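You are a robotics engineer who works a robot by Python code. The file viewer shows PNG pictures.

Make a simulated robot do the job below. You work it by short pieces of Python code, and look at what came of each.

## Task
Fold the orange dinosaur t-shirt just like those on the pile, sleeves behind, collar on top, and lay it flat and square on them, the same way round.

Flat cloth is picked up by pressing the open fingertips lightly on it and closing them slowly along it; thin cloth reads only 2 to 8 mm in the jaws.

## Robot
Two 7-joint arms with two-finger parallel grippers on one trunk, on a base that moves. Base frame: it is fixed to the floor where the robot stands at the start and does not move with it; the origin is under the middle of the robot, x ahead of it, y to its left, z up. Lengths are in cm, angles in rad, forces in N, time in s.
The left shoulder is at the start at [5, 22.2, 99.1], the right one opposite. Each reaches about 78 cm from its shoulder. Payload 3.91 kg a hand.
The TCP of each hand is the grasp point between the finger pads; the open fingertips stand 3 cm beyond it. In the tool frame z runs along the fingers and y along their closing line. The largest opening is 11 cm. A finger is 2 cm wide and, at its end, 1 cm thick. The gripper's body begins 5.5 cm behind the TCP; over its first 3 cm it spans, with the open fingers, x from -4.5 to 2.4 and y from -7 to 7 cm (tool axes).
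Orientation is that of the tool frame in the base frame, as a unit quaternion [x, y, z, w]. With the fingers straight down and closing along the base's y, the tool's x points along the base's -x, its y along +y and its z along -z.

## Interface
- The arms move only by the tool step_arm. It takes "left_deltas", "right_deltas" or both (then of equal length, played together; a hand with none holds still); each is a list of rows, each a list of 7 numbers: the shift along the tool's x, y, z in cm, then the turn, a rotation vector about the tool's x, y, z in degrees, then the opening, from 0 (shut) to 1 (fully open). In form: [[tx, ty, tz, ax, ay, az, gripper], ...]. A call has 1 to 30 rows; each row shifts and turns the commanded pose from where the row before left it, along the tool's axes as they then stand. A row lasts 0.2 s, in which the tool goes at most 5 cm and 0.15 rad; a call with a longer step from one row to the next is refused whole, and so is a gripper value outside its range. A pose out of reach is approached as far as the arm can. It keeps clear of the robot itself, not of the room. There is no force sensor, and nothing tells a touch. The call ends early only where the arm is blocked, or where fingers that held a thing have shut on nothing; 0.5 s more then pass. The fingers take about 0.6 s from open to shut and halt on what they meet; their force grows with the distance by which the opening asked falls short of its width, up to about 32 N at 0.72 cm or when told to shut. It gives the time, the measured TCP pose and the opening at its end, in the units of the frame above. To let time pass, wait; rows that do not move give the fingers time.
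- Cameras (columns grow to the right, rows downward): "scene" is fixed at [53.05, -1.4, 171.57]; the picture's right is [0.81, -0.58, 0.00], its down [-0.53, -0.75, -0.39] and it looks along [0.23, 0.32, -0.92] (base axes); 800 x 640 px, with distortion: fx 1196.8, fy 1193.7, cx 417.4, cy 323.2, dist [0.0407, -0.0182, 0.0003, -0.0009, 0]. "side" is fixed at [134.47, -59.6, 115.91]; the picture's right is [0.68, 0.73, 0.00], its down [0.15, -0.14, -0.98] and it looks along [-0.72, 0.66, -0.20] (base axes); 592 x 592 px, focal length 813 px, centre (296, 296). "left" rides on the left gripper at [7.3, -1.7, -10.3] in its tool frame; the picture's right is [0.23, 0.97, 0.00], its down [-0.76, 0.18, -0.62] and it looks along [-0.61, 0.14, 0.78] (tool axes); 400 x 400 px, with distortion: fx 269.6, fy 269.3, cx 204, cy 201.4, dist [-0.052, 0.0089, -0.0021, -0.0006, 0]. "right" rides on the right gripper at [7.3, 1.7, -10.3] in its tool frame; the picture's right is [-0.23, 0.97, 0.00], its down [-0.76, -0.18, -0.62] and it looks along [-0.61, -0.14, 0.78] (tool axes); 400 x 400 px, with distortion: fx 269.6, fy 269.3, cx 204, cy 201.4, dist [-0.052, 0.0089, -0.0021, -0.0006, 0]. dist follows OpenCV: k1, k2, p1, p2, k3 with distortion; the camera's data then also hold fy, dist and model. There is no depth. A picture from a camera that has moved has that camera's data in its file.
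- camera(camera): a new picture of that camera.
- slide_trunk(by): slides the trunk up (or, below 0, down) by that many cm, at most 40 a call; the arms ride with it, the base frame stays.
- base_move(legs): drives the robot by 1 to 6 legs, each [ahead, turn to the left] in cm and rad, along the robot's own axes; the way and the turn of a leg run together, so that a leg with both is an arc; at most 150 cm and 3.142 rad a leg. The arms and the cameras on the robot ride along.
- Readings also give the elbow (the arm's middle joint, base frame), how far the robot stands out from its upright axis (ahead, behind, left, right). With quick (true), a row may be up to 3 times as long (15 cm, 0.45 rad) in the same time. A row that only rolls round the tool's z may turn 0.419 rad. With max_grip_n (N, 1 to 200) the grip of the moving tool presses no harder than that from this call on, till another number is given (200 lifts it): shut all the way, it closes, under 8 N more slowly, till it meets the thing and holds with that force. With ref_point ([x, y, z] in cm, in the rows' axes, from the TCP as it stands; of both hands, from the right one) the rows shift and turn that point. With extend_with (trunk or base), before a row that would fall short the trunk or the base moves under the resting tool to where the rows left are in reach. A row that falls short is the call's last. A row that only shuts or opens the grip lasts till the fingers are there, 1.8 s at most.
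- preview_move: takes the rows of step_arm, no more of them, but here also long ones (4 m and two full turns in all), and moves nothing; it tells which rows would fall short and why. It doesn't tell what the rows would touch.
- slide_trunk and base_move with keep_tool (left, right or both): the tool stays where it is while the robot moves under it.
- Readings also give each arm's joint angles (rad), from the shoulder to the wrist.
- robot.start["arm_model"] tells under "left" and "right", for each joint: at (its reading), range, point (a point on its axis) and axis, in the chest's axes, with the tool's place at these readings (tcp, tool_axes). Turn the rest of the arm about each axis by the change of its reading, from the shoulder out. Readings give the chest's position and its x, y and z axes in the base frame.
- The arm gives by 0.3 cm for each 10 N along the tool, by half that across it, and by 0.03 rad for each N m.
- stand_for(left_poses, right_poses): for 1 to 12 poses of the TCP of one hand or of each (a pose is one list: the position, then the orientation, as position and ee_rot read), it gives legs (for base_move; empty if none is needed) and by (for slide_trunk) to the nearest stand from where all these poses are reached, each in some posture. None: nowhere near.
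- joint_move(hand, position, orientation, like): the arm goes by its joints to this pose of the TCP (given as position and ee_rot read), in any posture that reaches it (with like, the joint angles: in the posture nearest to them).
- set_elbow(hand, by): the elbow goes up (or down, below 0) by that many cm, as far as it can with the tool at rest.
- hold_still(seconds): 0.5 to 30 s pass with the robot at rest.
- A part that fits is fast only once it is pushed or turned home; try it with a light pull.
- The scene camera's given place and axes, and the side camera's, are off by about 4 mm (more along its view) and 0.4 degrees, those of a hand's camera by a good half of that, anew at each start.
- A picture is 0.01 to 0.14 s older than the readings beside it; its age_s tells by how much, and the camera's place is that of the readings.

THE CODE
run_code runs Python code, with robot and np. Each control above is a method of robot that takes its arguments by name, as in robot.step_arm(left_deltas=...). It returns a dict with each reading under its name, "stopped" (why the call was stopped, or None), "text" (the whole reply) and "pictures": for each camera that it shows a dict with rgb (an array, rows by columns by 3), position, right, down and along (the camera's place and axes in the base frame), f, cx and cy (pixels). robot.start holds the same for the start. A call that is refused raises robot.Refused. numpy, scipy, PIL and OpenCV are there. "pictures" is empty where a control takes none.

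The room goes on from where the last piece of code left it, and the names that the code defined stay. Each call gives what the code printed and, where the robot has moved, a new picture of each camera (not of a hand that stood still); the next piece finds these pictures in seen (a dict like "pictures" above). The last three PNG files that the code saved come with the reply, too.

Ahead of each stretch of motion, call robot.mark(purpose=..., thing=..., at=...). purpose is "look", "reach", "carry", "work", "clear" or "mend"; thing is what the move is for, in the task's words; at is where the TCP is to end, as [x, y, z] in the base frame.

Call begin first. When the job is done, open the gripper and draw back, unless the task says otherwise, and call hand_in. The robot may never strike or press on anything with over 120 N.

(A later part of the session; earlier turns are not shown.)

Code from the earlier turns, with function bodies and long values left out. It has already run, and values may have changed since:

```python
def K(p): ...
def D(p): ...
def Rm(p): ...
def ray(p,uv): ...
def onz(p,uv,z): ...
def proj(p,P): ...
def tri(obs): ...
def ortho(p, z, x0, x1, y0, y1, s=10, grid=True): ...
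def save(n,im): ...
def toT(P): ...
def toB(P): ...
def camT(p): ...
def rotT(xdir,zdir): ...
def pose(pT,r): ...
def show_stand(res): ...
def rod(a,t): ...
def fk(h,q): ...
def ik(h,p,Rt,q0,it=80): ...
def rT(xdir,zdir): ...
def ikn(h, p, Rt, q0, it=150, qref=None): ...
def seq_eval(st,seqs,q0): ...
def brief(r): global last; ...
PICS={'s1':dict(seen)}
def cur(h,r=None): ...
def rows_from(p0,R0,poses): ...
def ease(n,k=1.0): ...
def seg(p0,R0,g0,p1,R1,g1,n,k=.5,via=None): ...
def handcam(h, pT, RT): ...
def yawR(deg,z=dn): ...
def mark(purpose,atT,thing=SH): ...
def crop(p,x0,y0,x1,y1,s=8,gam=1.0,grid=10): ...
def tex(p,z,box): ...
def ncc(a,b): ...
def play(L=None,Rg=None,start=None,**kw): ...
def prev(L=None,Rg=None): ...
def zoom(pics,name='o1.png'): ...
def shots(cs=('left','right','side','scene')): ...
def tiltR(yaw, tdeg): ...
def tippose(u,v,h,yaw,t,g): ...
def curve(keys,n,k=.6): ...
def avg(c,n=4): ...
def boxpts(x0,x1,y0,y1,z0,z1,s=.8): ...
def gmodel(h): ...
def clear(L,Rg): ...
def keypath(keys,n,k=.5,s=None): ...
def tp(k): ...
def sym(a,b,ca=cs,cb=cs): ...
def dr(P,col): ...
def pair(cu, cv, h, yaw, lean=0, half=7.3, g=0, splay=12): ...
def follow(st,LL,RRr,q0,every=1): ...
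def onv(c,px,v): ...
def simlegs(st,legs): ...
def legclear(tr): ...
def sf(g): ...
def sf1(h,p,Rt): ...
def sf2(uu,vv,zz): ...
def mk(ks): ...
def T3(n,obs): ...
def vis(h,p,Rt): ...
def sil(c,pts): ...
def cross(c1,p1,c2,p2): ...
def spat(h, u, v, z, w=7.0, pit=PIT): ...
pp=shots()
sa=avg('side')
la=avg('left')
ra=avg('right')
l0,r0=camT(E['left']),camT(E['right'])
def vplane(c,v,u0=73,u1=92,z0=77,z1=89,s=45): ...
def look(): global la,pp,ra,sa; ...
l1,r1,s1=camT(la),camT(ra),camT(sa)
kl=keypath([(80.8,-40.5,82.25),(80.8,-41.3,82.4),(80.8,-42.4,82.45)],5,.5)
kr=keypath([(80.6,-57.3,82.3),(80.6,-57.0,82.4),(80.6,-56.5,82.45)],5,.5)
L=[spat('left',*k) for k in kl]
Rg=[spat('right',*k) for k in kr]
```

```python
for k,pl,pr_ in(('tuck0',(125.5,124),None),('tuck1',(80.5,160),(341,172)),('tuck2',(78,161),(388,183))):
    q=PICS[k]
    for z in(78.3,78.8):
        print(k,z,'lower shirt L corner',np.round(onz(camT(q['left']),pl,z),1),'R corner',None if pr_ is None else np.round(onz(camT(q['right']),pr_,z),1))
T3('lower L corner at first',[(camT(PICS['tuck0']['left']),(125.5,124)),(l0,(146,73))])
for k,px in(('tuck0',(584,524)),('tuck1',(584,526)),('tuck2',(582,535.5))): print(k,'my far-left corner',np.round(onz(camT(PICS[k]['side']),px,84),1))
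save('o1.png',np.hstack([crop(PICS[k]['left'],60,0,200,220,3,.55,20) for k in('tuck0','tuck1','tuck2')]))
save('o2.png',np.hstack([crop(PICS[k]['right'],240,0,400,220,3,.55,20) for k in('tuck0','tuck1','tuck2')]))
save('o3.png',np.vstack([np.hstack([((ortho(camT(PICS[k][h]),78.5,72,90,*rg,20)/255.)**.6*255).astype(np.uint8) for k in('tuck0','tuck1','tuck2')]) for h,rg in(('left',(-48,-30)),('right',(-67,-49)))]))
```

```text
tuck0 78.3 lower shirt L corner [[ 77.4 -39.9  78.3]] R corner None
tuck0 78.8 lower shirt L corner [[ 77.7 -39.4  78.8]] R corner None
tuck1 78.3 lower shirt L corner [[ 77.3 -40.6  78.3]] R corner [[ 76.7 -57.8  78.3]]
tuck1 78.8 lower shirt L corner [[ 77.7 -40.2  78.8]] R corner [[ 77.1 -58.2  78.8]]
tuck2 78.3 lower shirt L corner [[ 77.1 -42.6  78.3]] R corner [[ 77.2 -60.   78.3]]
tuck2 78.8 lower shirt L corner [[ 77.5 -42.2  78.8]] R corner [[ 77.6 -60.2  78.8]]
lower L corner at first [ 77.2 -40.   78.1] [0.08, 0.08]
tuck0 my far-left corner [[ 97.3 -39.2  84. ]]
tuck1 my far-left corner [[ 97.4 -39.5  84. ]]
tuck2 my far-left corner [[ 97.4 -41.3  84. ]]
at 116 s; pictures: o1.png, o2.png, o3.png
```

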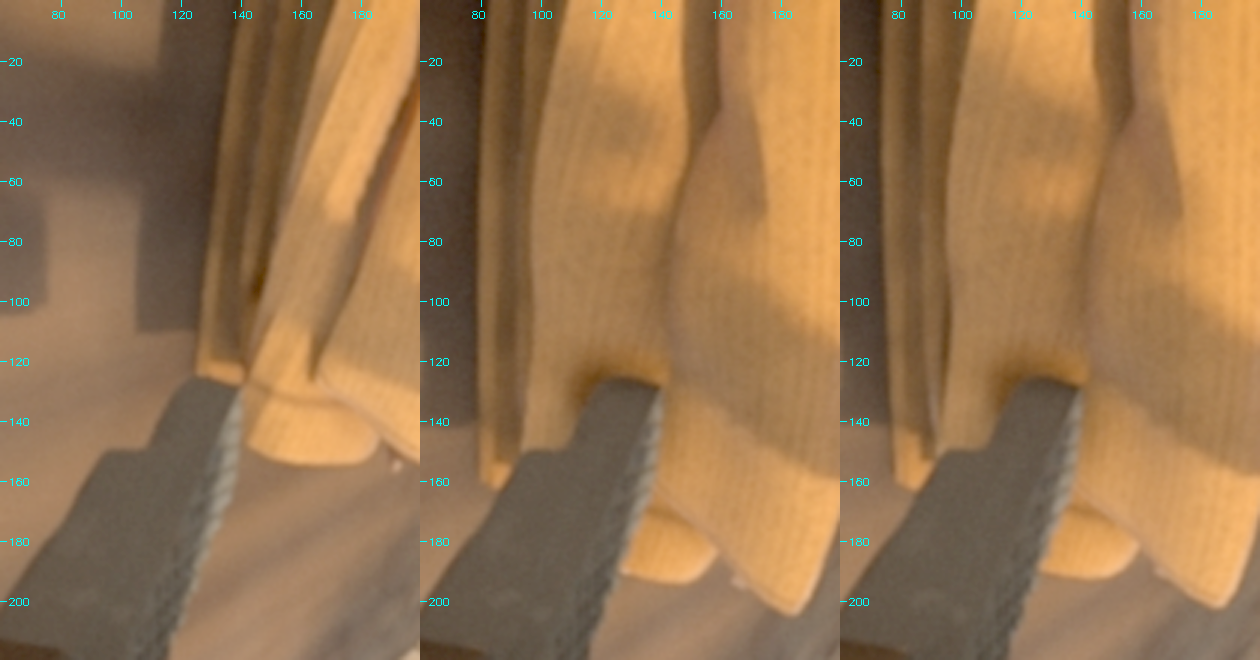

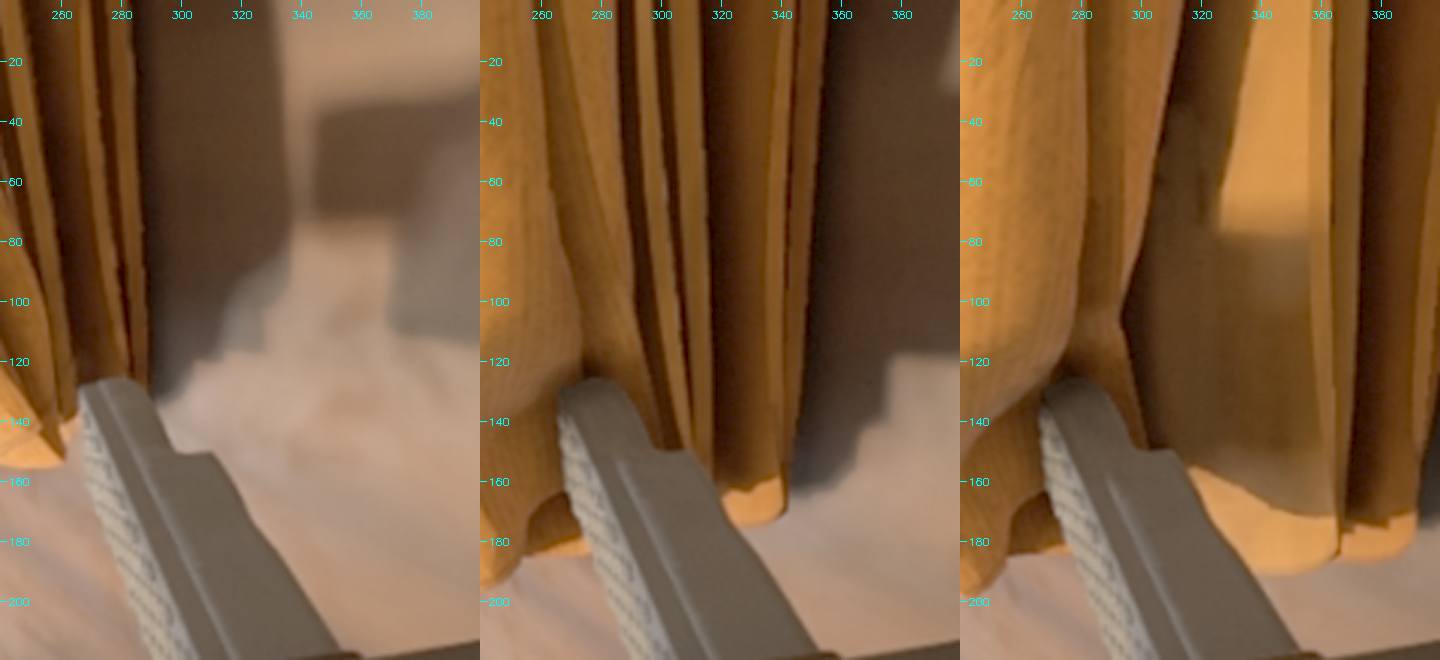

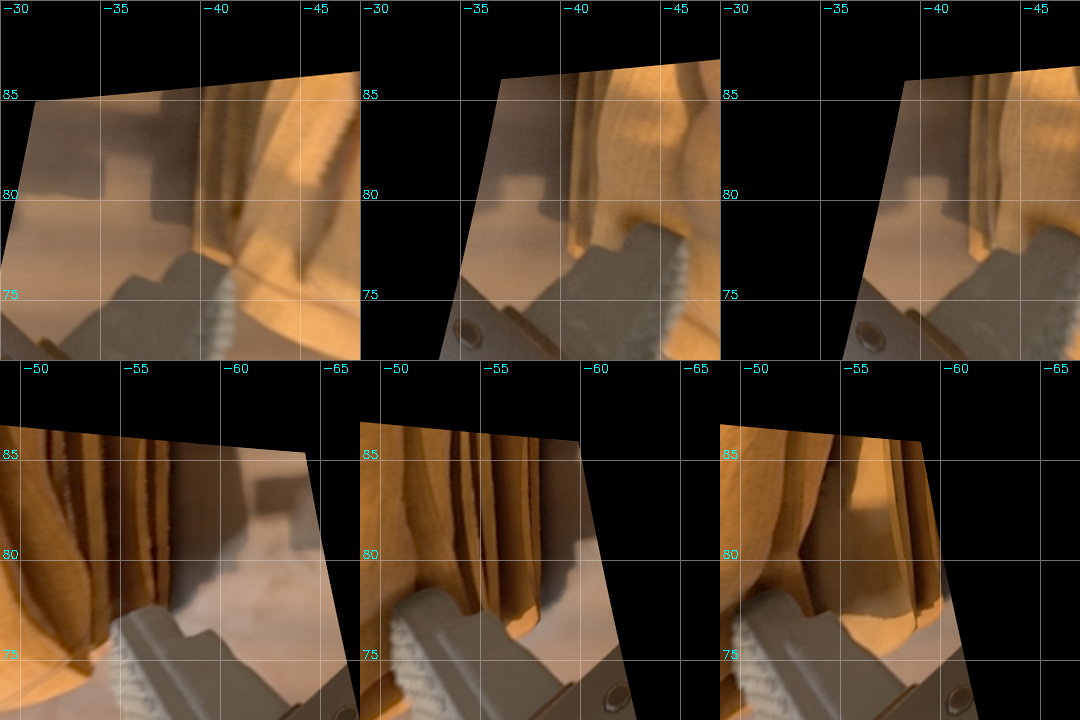

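```python
kl=[(80.8,-42.4,82.15)]+[(80.8,v,82.12) for v in -42.4+2.85*ease(9,.5)]
kr=[(80.6,-56.5-.15*i/9,82.45) for i in range(10)]
L=[spat('left',*k) for k in kl];Rg=[spat('right',*k) for k in kr]
mark('mend',L[-1][0]);r=play(L,Rg,start='cmd');print('cmd',L[-1][0],Rg[-1][0])
look();PICS['tuck3']=dict(pp,side=sa,left=la,right=ra)
save('o3.png',np.vstack([np.hstack([((ortho(camT(PICS[k][h]),78.5,72,90,*rg,20)/255.)**.6*255).astype(np.uint8) for k in('tuck0','tuck2','tuck3')]) for h,rg in(('left',(-48,-30)),('right',(-67,-49)))]))
```

```text
stopped None t 118.0
left T [ 80.78 -39.14  87.51] x [ 1. -0. -0.] z [-0.   -0.87 -0.5 ] open 7.1 q [1.445, 0.852, -1.78, 1.759, -0.648, 0.646, 0.239] elb [ 63.  -2. 105.]
right T [ 80.6  -56.98  87.83] x [ 1. -0.  0.] z [ 0.    0.87 -0.5 ] open 6.86 q [1.368, 1.03, -1.674, 1.787, -0.668, 0.761, 0.197] elb [ 60. -92. 105.]
base T [ 37.6 -45.4] 0.016 chest [51.77, -28.34, 108.33] out [54.0, 29.0, 50.0, 53.0]
cmd [ 80.8        -39.20192379  87.51711432] [ 80.6        -56.99807621  87.84711432]
at 118 s; pictures: scene, left, side, o1.png, o2.png, o3.png
```

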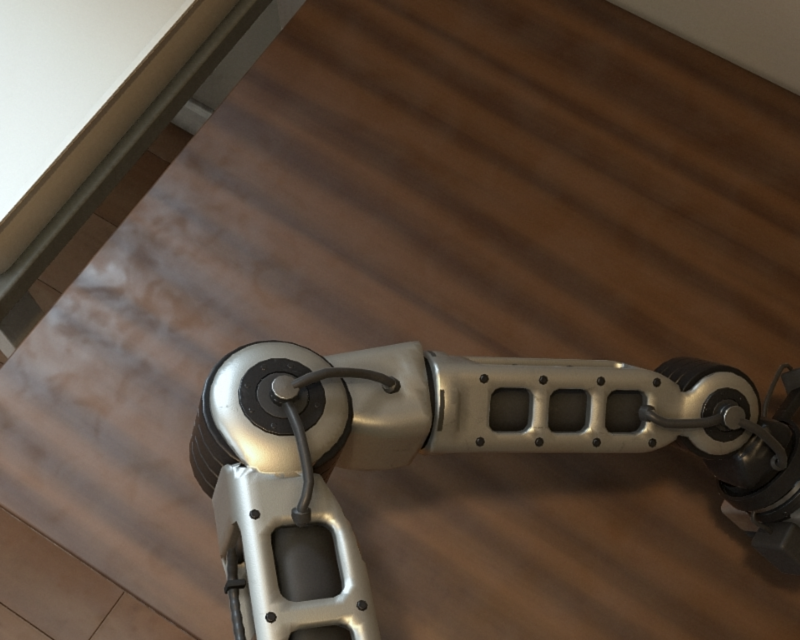

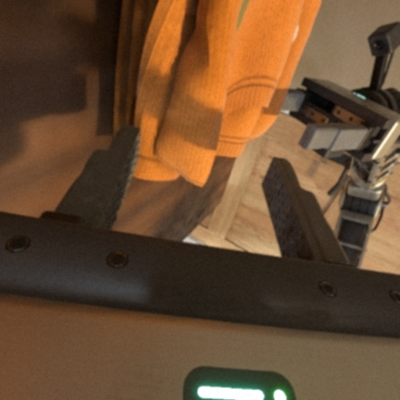

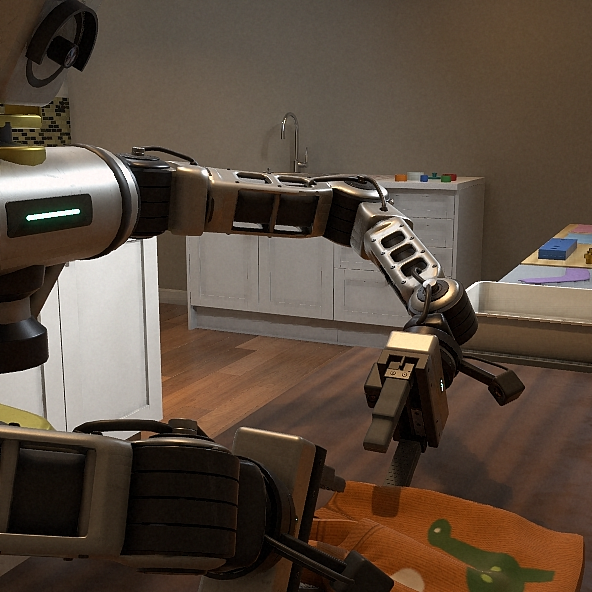

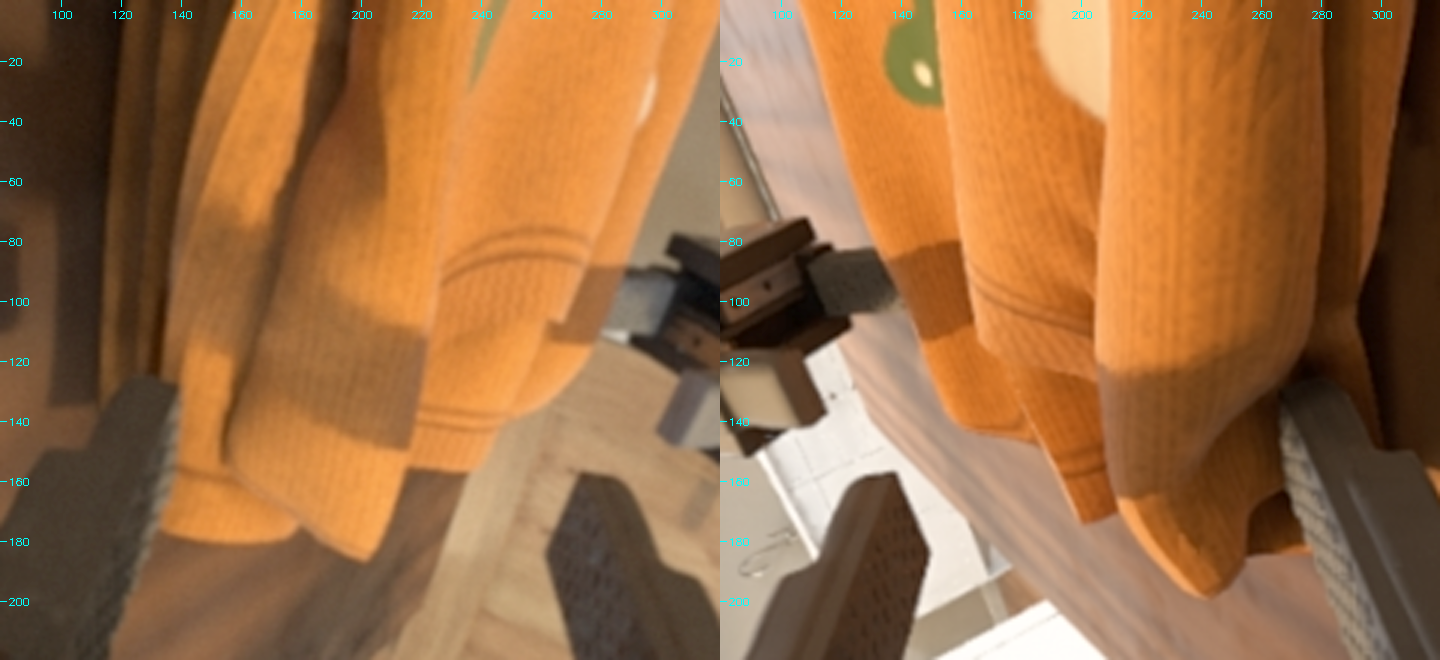

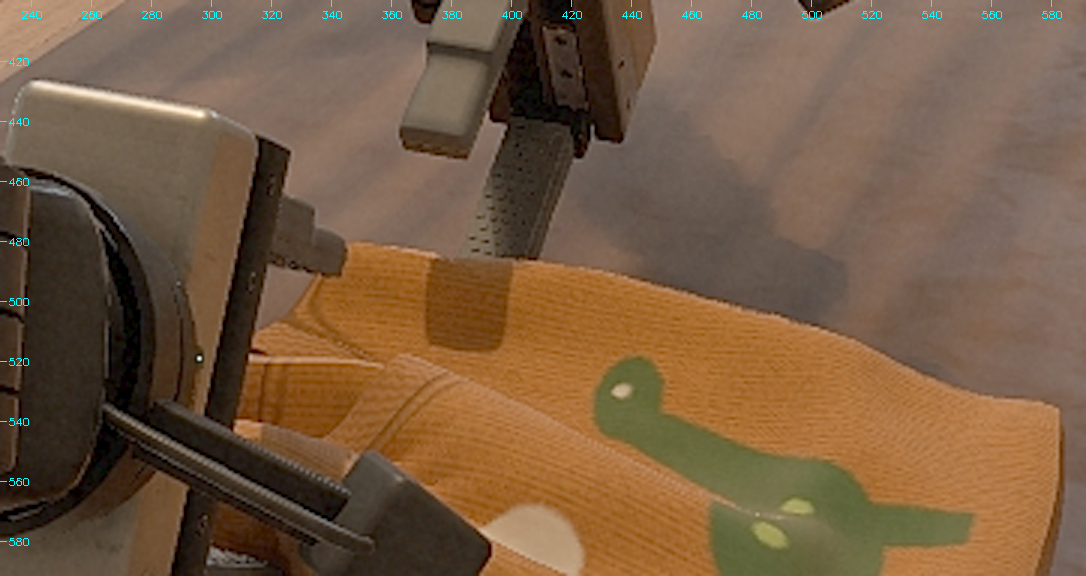

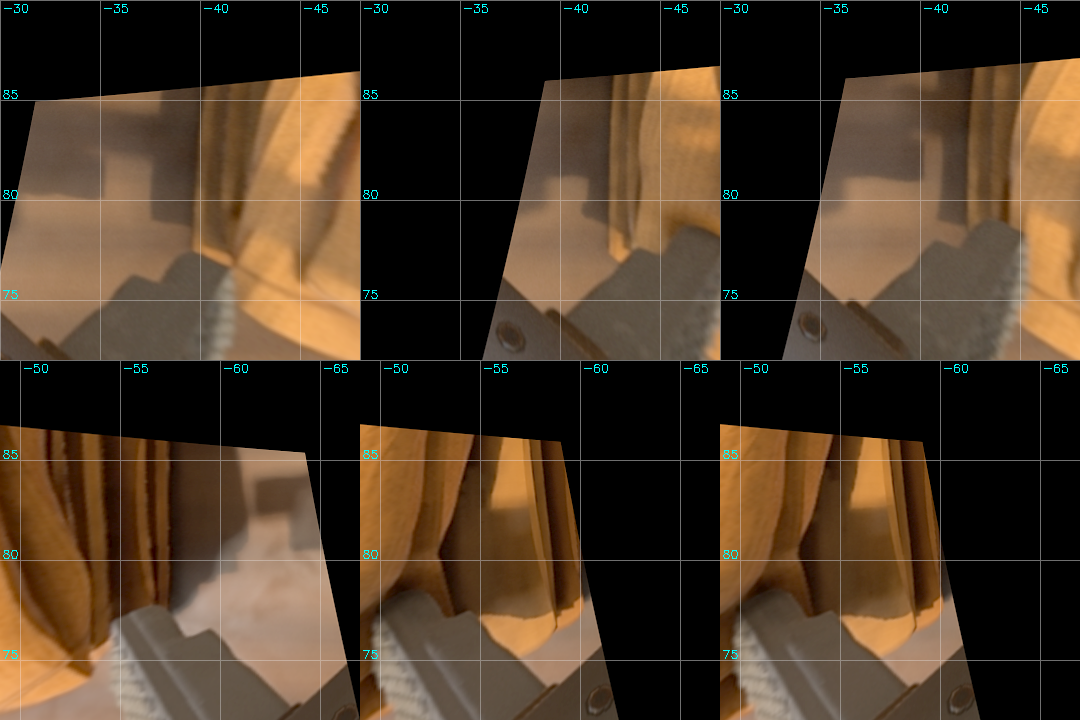

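```python
kr=[(80.6,v,82.55) for v in -56.65-2.7*ease(9,.5)]
Rg=[spat('right',*k) for k in kr]
mark('mend',Rg[-1][0]);r=play(None,Rg,start='cmd');print('cmd',Rg[-1][0])
look();PICS['tuck4']=dict(pp,side=sa,left=la,right=ra)
save('o3.png',np.vstack([np.hstack([((ortho(camT(PICS[k][h]),78.5,72,90,*rg,20)/255.)**.6*255).astype(np.uint8) for k in('tuck0','tuck3','tuck4')]) for h,rg in(('left',(-48,-30)),('right',(-67,-49)))]))
```

```text
stopped None t 120.4
left T [ 80.79 -39.17  87.5 ] x [ 1. -0. -0.] z [-0.   -0.86 -0.5 ] open 7.1 q [1.445, 0.85, -1.78, 1.758, -0.648, 0.646, 0.239] elb [ 63.  -2. 105.]
right T [ 80.59 -59.69  87.91] x [ 1. -0.  0.] z [ 0.    0.86 -0.5 ] open 6.91 q [1.353, 1.089, -1.653, 1.768, -0.644, 0.829, 0.147] elb [ 58. -93. 105.]
base T [ 37.6 -45.4] 0.016 chest [51.79, -28.34, 108.32] out [54.0, 29.0, 50.0, 54.0]
cmd [ 80.6        -59.69807621  87.94711432]
at 120 s; pictures: scene, right, side, o1.png, o2.png, o3.png
```

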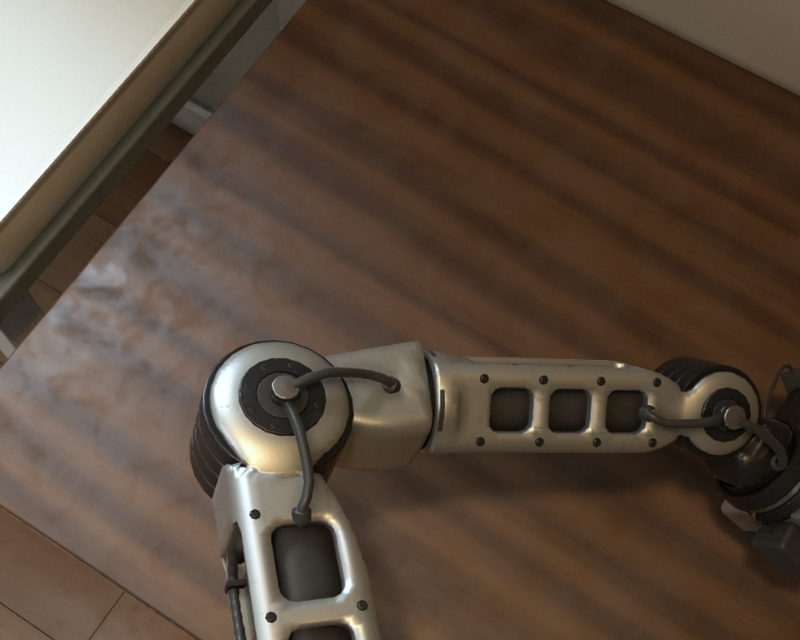

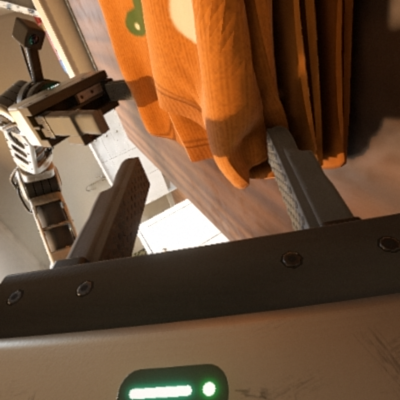

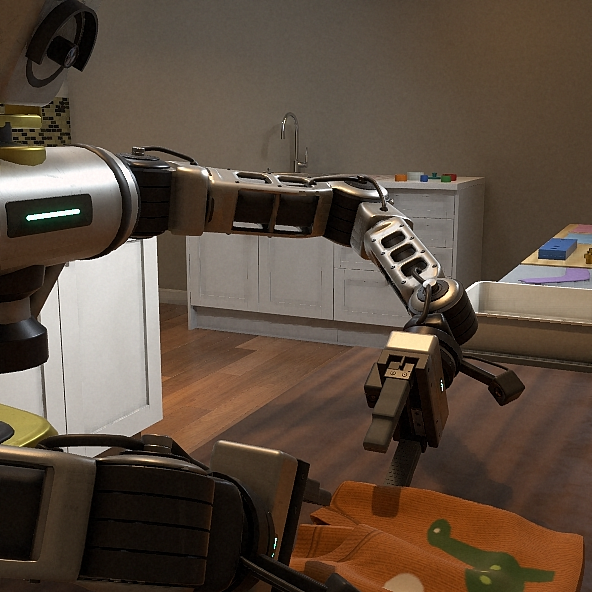

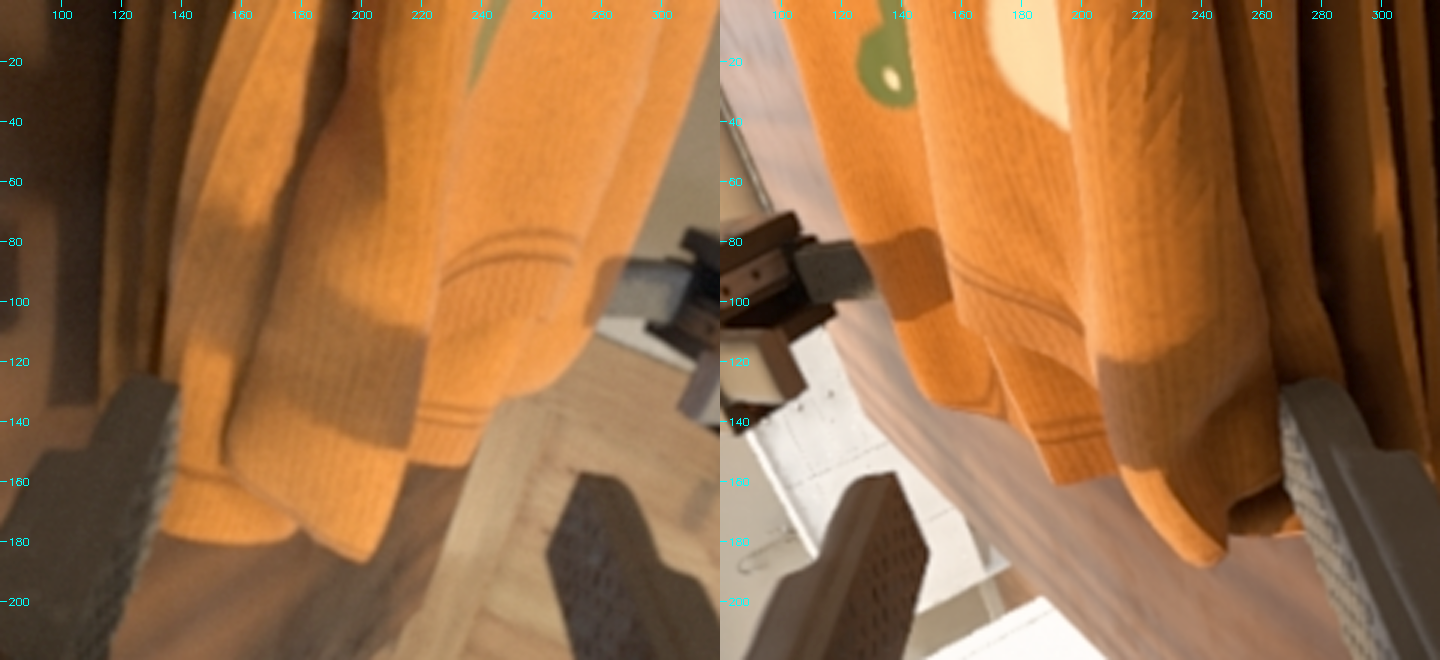

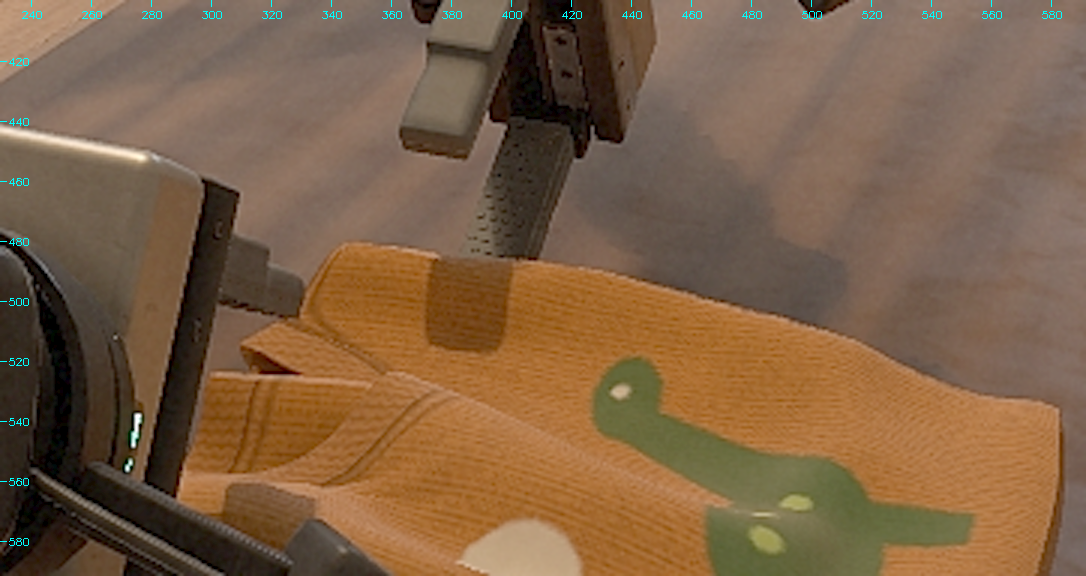

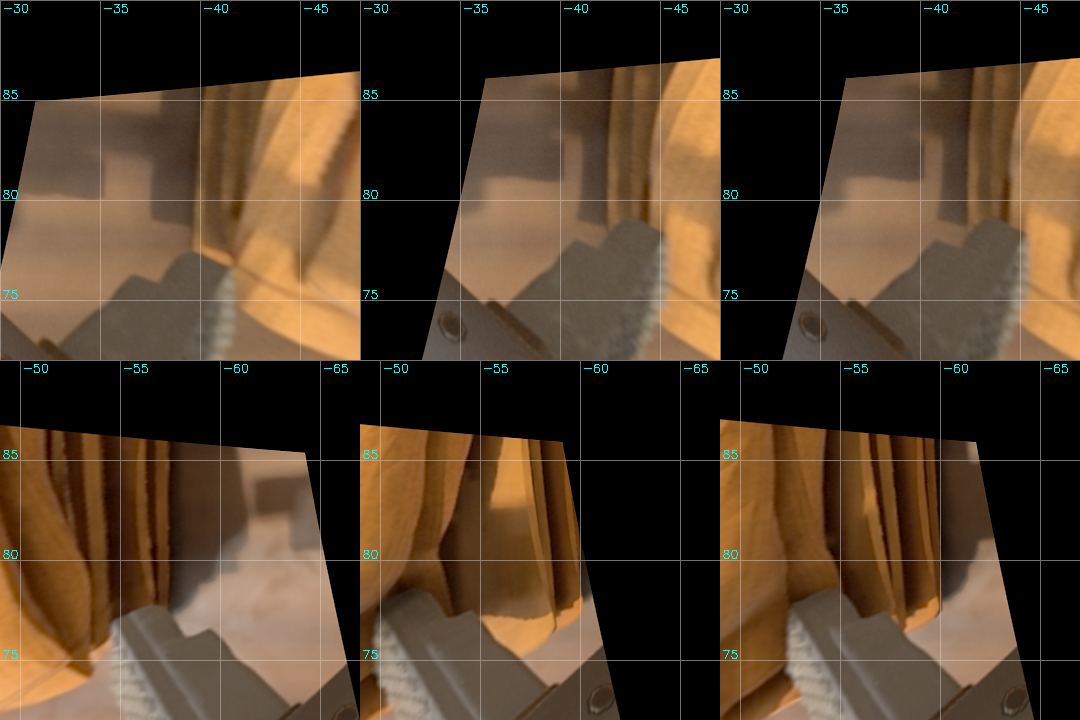

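```python
l1,r1,s1=camT(la),camT(ra),camT(sa)
T3('ridge corner L',[(l1,(201,186)),(s1,(343,482)),(r1,(151,134))])
T3('shoulder R',[(r1,(242,188)),(l1,(262,128))])
T3('neck hump back',[(l1,(232,154)),(r1,(191,160))])
T3('neck hump front',[(l1,(255,77)),(s1,(380,531))])
T3('wall corner L',[(l1,(155,152)),(camT(PICS['tuck3']['left']),(155,152))]) if False else None
for z in(82.3,83):print(z,'lower nose L',np.round(onz(l1,[(134,170),(136,110),(140,60),(158,10)],z),1).tolist(),'R',np.round(onz(r1,[(288,125),(277,95),(274,50),(271,10)],z),1).tolist())
save('o1.png',np.vstack([vplane(l1,-40.3),vplane(r1,-59.5)]))
save('o2.png',np.hstack([crop(la,90,0,320,220,3,.6,20),crop(ra,130,0,360,220,3,.6,20)]))
```

```text
ridge corner L [ 77.6 -43.3  85.6] [0.01, 0.1, 0.1]
shoulder R [ 77.8 -57.7  84.9] [0.09, 0.09]
neck hump back [ 77.1 -50.5  84.8] [0.03, 0.03]
neck hump front [ 83.6 -49.8  85. ] [0.38, 0.38]
82.3 lower nose L [[78.5, -40.3, 82.3], [82.4, -40.1, 82.3], [84.8, -40.1, 82.3], [86.9, -41.0, 82.3]] R [[81.4, -59.2, 82.3], [82.8, -58.5, 82.3], [84.9, -58.5, 82.3], [86.5, -58.5, 82.3]]
83 lower nose L [[79.3, -39.5, 83.0], [82.8, -39.2, 83.0], [85.0, -39.2, 83.0], [86.9, -40.1, 83.0]] R [[81.9, -60.0, 83.0], [83.2, -59.3, 83.0], [85.2, -59.3, 83.0], [86.6, -59.3, 83.0]]
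at 120 s; pictures: o1.png, o2.png
```

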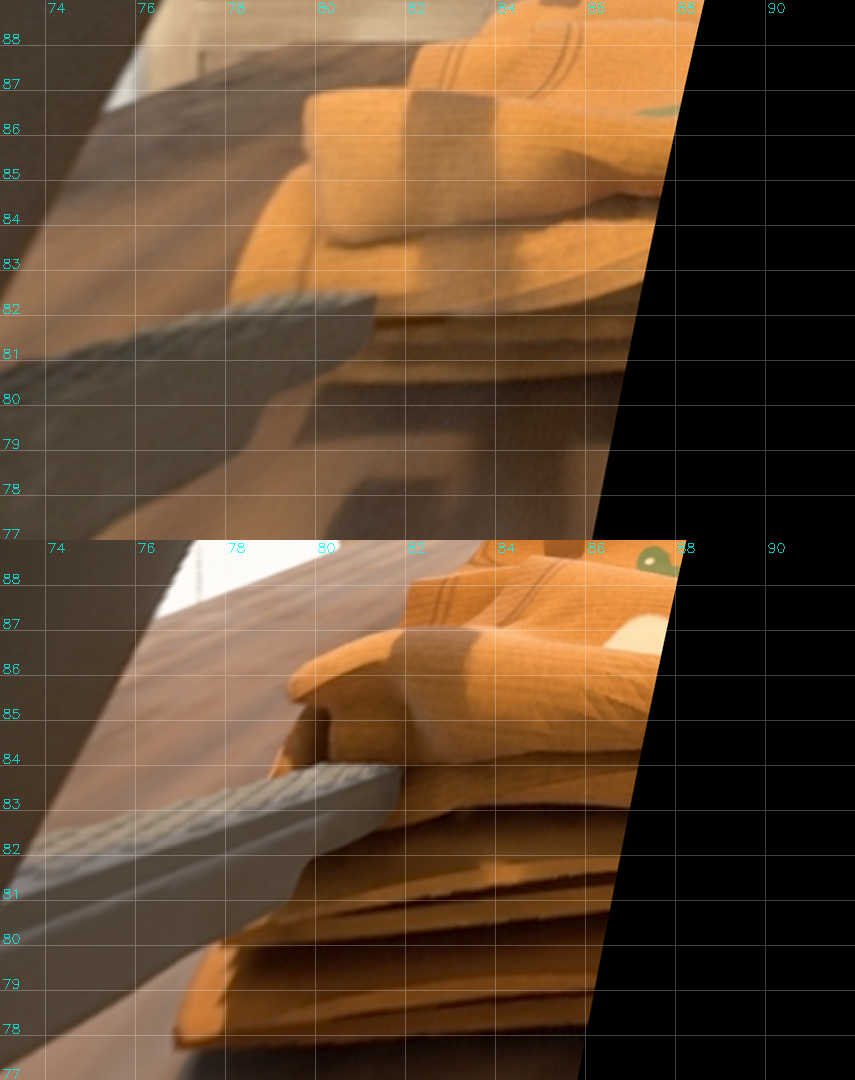

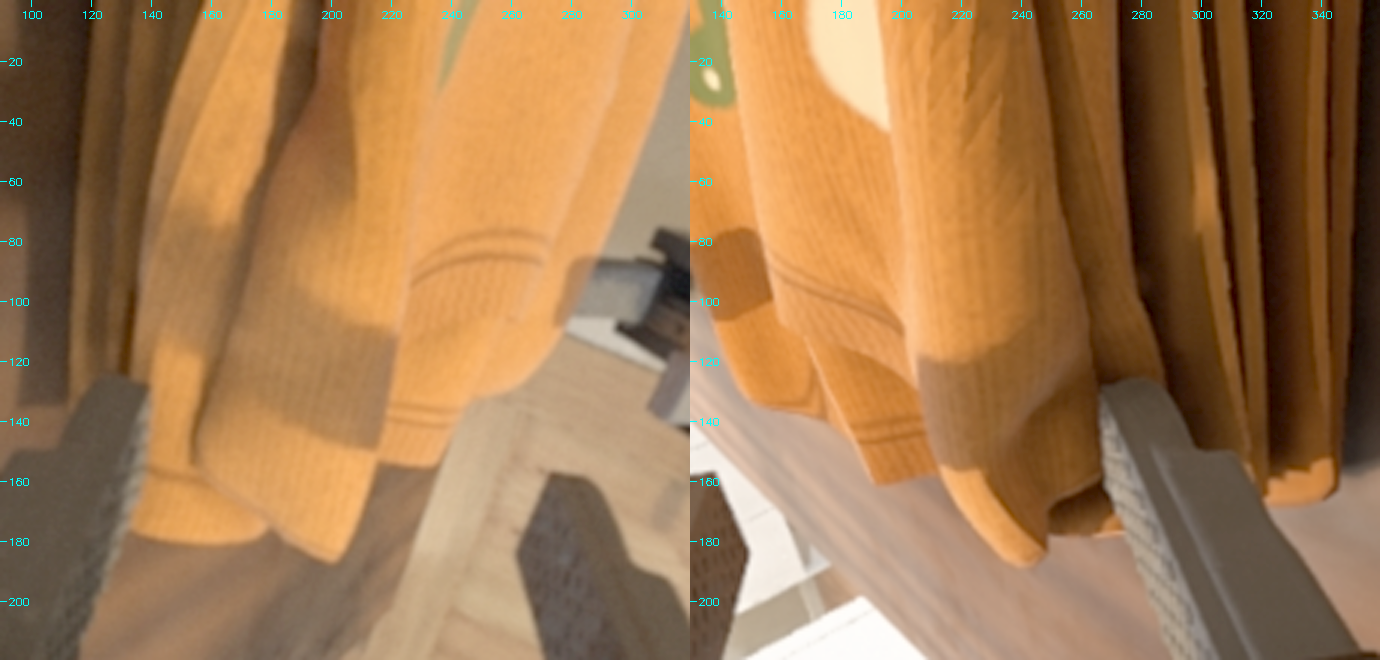

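```python
pc=np.array([(a,b,z) for a in np.linspace(74.5,98.5,5) for b in np.linspace(-39.5,-61.5,5) for z in(80,85)])
bl=sorted([(-round(vis('left',(u,v,z),yawR(y,(f,-s,-1))),2),z,y,u,v,f,s) for u in(78,82,86) for v in(-32,-36,-40) for z in(100,104,108) for f in(.15,.35,.5) for s in(.3,.6) for y in(0,30)]);print(bl[:8])
br=sorted([(-round(vis('right',(u,v,z),yawR(y,(f,s,-1))),2),z,-y,u,v,f,s) for u in(74,78,82,86) for v in(-60,-64,-68) for z in(100,104,108) for y in(0,-30) for f in(.15,.35,.5) for s in(.3,.6)]);print(br[:8])
```

```text
[(np.float64(-1.0), 104, 0, 86, -32, 0.35, 0.6), (np.float64(-1.0), 108, 0, 86, -40, 0.35, 0.3), (np.float64(-1.0), 108, 0, 86, -36, 0.5, 0.6), (np.float64(-1.0), 108, 0, 86, -32, 0.35, 0.6), (np.float64(-1.0), 108, 0, 86, -32, 0.5, 0.6), (np.float64(-1.0), 108, 30, 78, -32, 0.5, 0.3), (np.float64(-1.0), 108, 30, 82, -32, 0.35, 0.3), (np.float64(-1.0), 108, 30, 82, -32, 0.5, 0.3)]
[(np.float64(-1.0), 104, 30, 78, -68, 0.5, 0.3), (np.float64(-1.0), 104, 30, 82, -68, 0.35, 0.3), (np.float64(-1.0), 108, 0, 82, -64, 0.5, 0.3), (np.float64(-1.0), 108, 0, 86, -68, 0.35, 0.6), (np.float64(-1.0), 108, 0, 86, -68, 0.5, 0.6), (np.float64(-1.0), 108, 0, 86, -64, 0.35, 0.3), (np.float64(-1.0), 108, 0, 86, -60, 0.35, 0.3), (np.float64(-1.0), 108, 30, 78, -68, 0.5, 0.3)]
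at 120 s; pictures: none, as the robot has not moved
```

```python
L=[spat('left',80.8,v,z) for v,z in((-39.2,82.15),(-38.6,82.2),(-37.9,82.35),(-37.2,82.6),(-36.5,83.0),(-35.8,83.5),(-35.1,84.2))]
Rg=[spat('right',*k) for k in((80.1,-59.4,82.65),(79.2,-59.45,82.7),(78.1,-59.55,82.7),(77,-59.8,82.75),(76,-60.4,82.9),(75.3,-61.3,83.3),(75,-62.5,84))]
L+=seg(*L[-1],(86,-32,104),yawR(0,(.35,-.6,-1)),1,11,.4,via=(82,-30,95))
Rg+=seg(*Rg[-1],(80,-68,104),yawR(-25,(.45,.3,-1)),1,11,.4,via=(75,-68,96))
t=prev(L,Rg)
def overview():
    global pp,sa,la,ra
    pp=shots();sa=avg('side');la=avg('left');ra=avg('right')
    save('o1.png',crop(sa,230,420,592,592,3,.6,20))
    save('o2.png',np.hstack([crop(q,60,0,360,260,3,1,20) for q in(la,ra)]))
    save('o3.png',np.hstack([ortho(camT(la),84,70,102,-66,-36,14),ortho(camT(ra),84,70,102,-66,-36,14)]))
if 'every row' in t:
    mark('clear',Rg[-1][0]);r=play(L,Rg,start='cmd');overview();PICS['end2']=dict(pp,side=sa,left=la,right=ra)
```

```text
preview: every row is in reach
stopped None t 124.5
left T [ 85.95 -32.03 104.05] x [0.96 0.15 0.24] z [ 0.29 -0.49 -0.82] open 10.77 q [2.122, 0.836, -1.916, 1.77, -1.077, 0.988, 0.901] elb [ 60.  -2. 119.]
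right T [ 79.96 -67.98 104.02] x [ 0.83 -0.5   0.23] z [ 0.4   0.26 -0.88] open 10.99 q [1.957, 1.199, -1.553, 2.103, -1.436, 1.358, 1.45] elb [ 55. -95. 113.]
base T [ 37.6 -45.4] 0.016 chest [51.79, -28.34, 108.21] out [55.0, 29.0, 50.0, 56.0]
at 124 s; pictures: scene, right, left, side, o1.png, o2.png, o3.png
```

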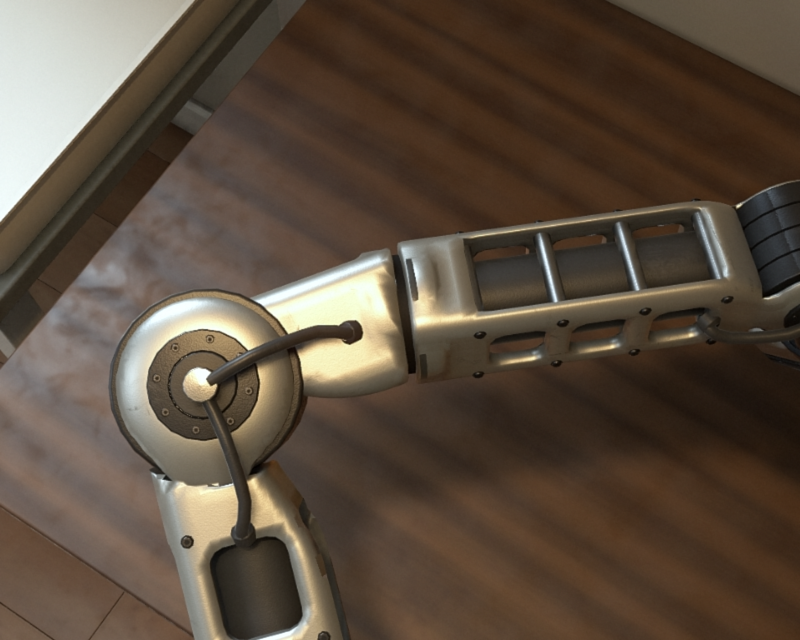

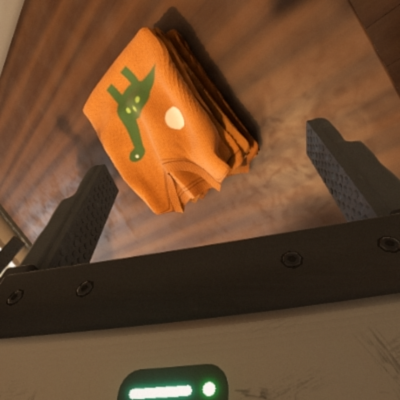

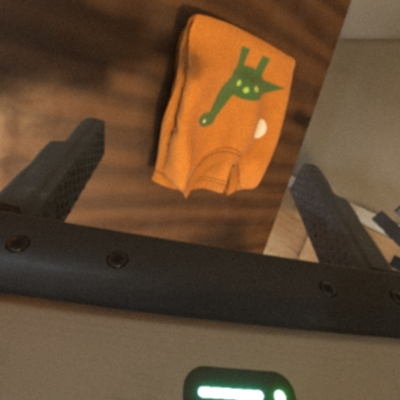

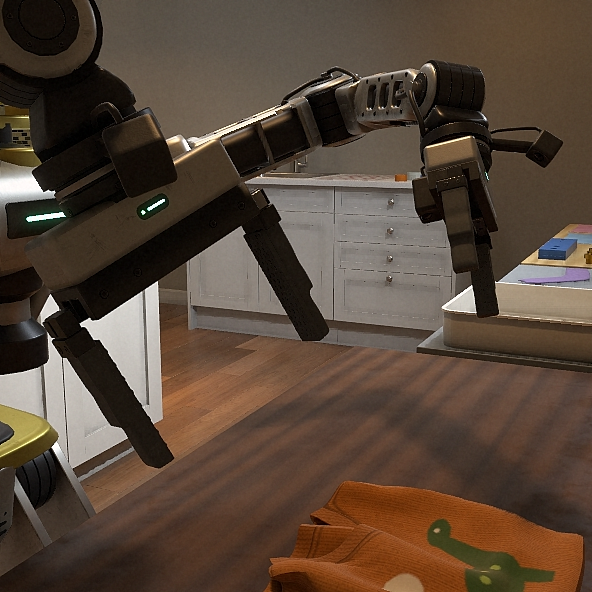

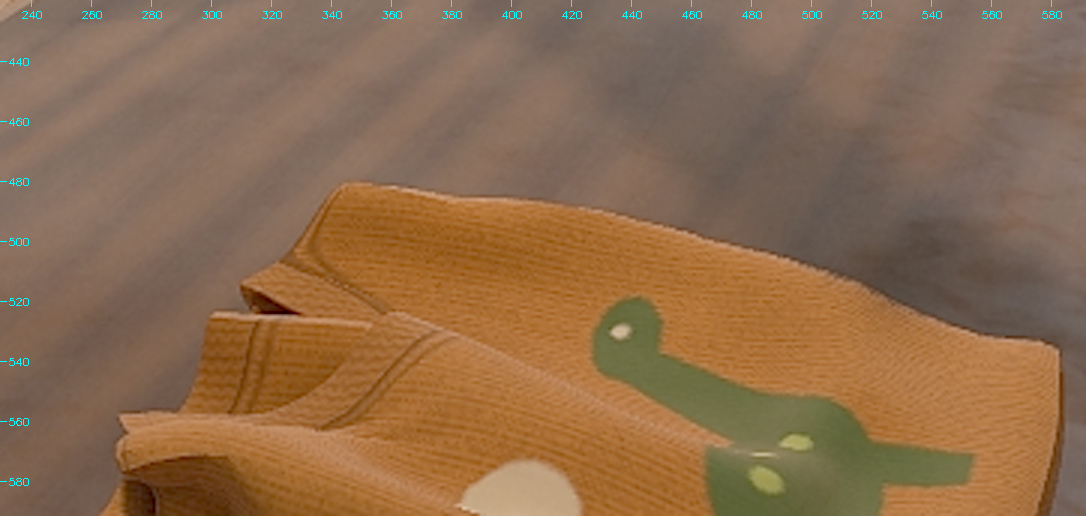

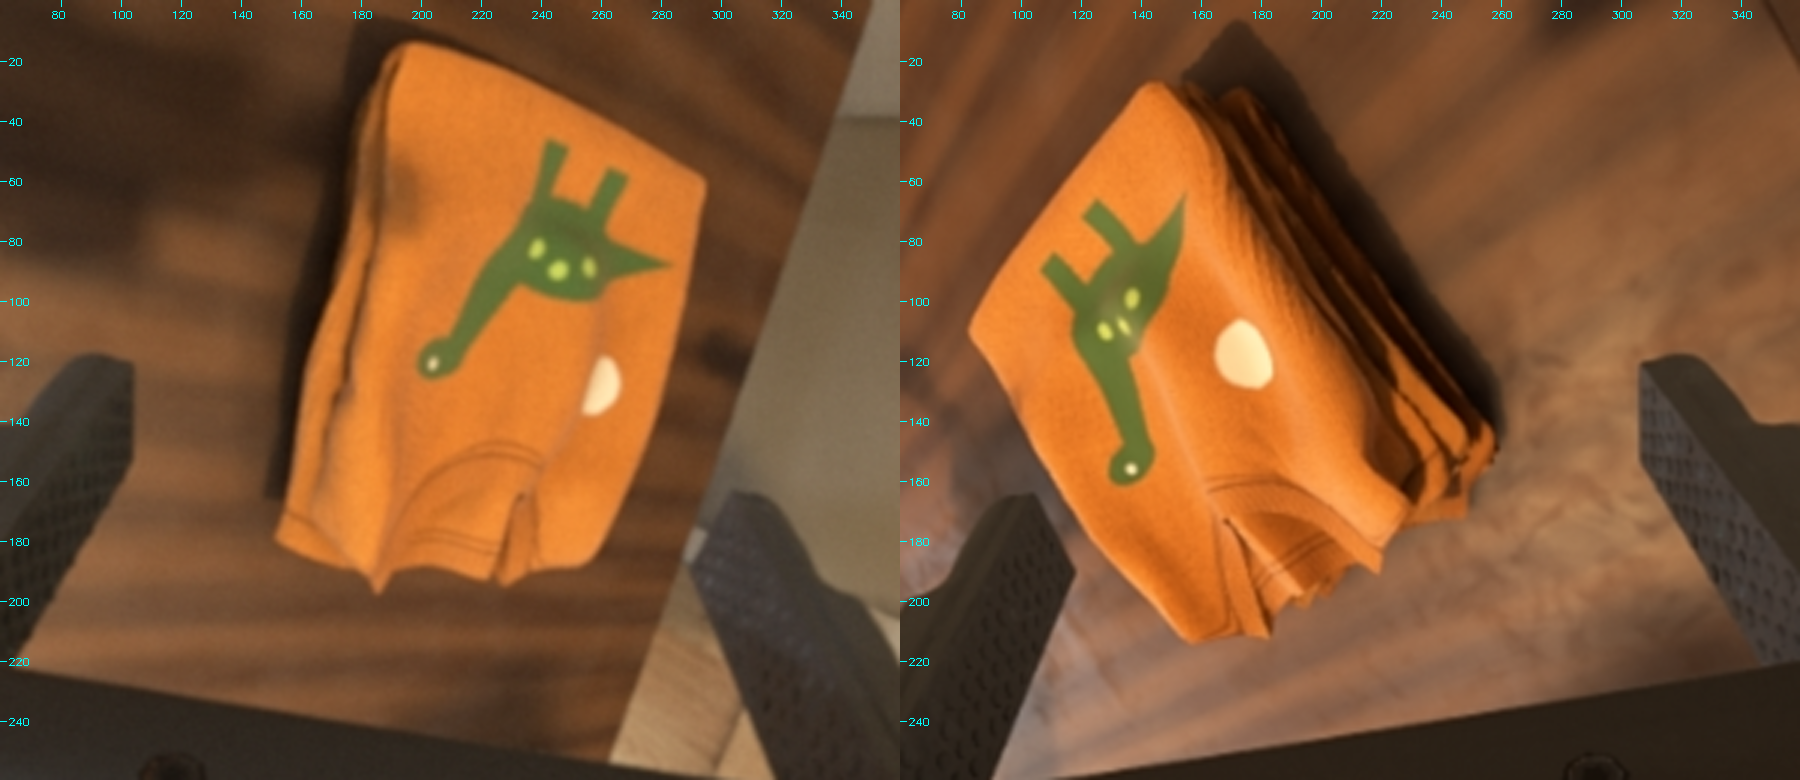

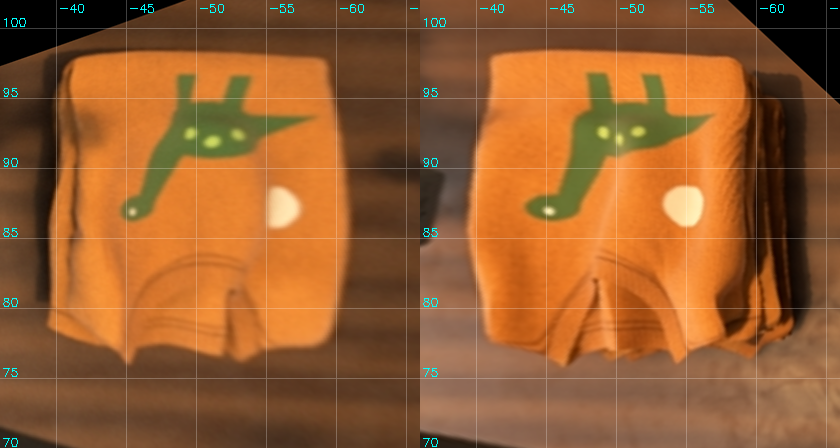

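```python
l1,r1,s1=camT(la),camT(ra),camT(sa)
T3('eye',[(l1,(203.7,120.7)),(r1,(136.5,156)),(s1,(436.5,530))])
T3('dot3',[(l1,(238.5,82.5)),(r1,(128,110)),(s1,(495,567))]);T3('dot2',[(l1,(245.5,89.5)),(r1,(134,108.5))]);T3('dot1',[(l1,(256,88.5)),(r1,(137,99)),(s1,(485,580))])
T3('neck hump front',[(l1,(233.5,164)),(r1,(168,172)),(s1,(358,526))])
T3('neck hump back',[(l1,(225,192)),(r1,(188,199)),(s1,(300,524.5))])
T3('collar L',[(l1,(185.5,197)),(r1,(182.5,211)),(s1,(310.5,516))]);T3('collar R',[(l1,(228,194)),(r1,(219,190)),(s1,(270,559))])
T3('shoulder R',[(l1,(256,186)),(r1,(227,168)),(s1,(270,570))]);T3('ridge L',[(r1,(157,213)),(s1,(344,481.5))])
T3('far R',[(l1,(294,60)),(r1,(145,28))]);T3('far L',[(l1,(194,15)),(r1,(83,110)),(s1,(582,536))])
T3('tail',[(l1,(283,87.5)),(r1,(154.5,64))])
T3('hem corner L',[(l1,(151.5,179)),(camT(PICS['tuck4']['left']),(131,172))])
save('o1.png',crop(ra,130,10,280,230,5,.65,20))
save('o2.png',np.hstack([((ortho(r1,z,72,102,-66,-48,20)/255.)**.6*255).astype(np.uint8) for z in(78.5,81,82.5)]))
```

```text
eye [ 86.8 -45.4  84.1] [0.1, 0.15, 0.23]
dot3 [ 92.4 -49.4  84.2] [0.12, 0.11, 0.22]
dot2 [ 91.9 -50.6  84.5] [0.0, 0.0]
dot1 [ 92.2 -52.3  84.7] [0.13, 0.13, 0.23]
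neck hump front [ 81.9 -50.7  86. ] [0.02, 0.27, 0.27]
neck hump back [ 77.3 -50.9  85.5] [0.14, 0.59, 0.6]
collar L [ 75.7 -45.8  83.1] [0.01, 0.22, 0.22]
collar R [ 75.9 -54.   83.2] [0.08, 0.15, 0.2]
shoulder R [ 78.1 -58.1  84.9] [0.05, 0.22, 0.25]
ridge L [ 77.9 -43.7  86. ] [0.15, 0.15]
far R [ 97.6 -58.7  84.1] [0.12, 0.12]
far L [ 97.7 -41.3  84. ] [0.09, 0.24, 0.24]
tail [ 93.6 -57.5  84.8] [0.03, 0.03]
hem corner L [ 78.  -40.6  81.9] [0.06, 0.06]
at 124 s; pictures: o1.png, o2.png
```

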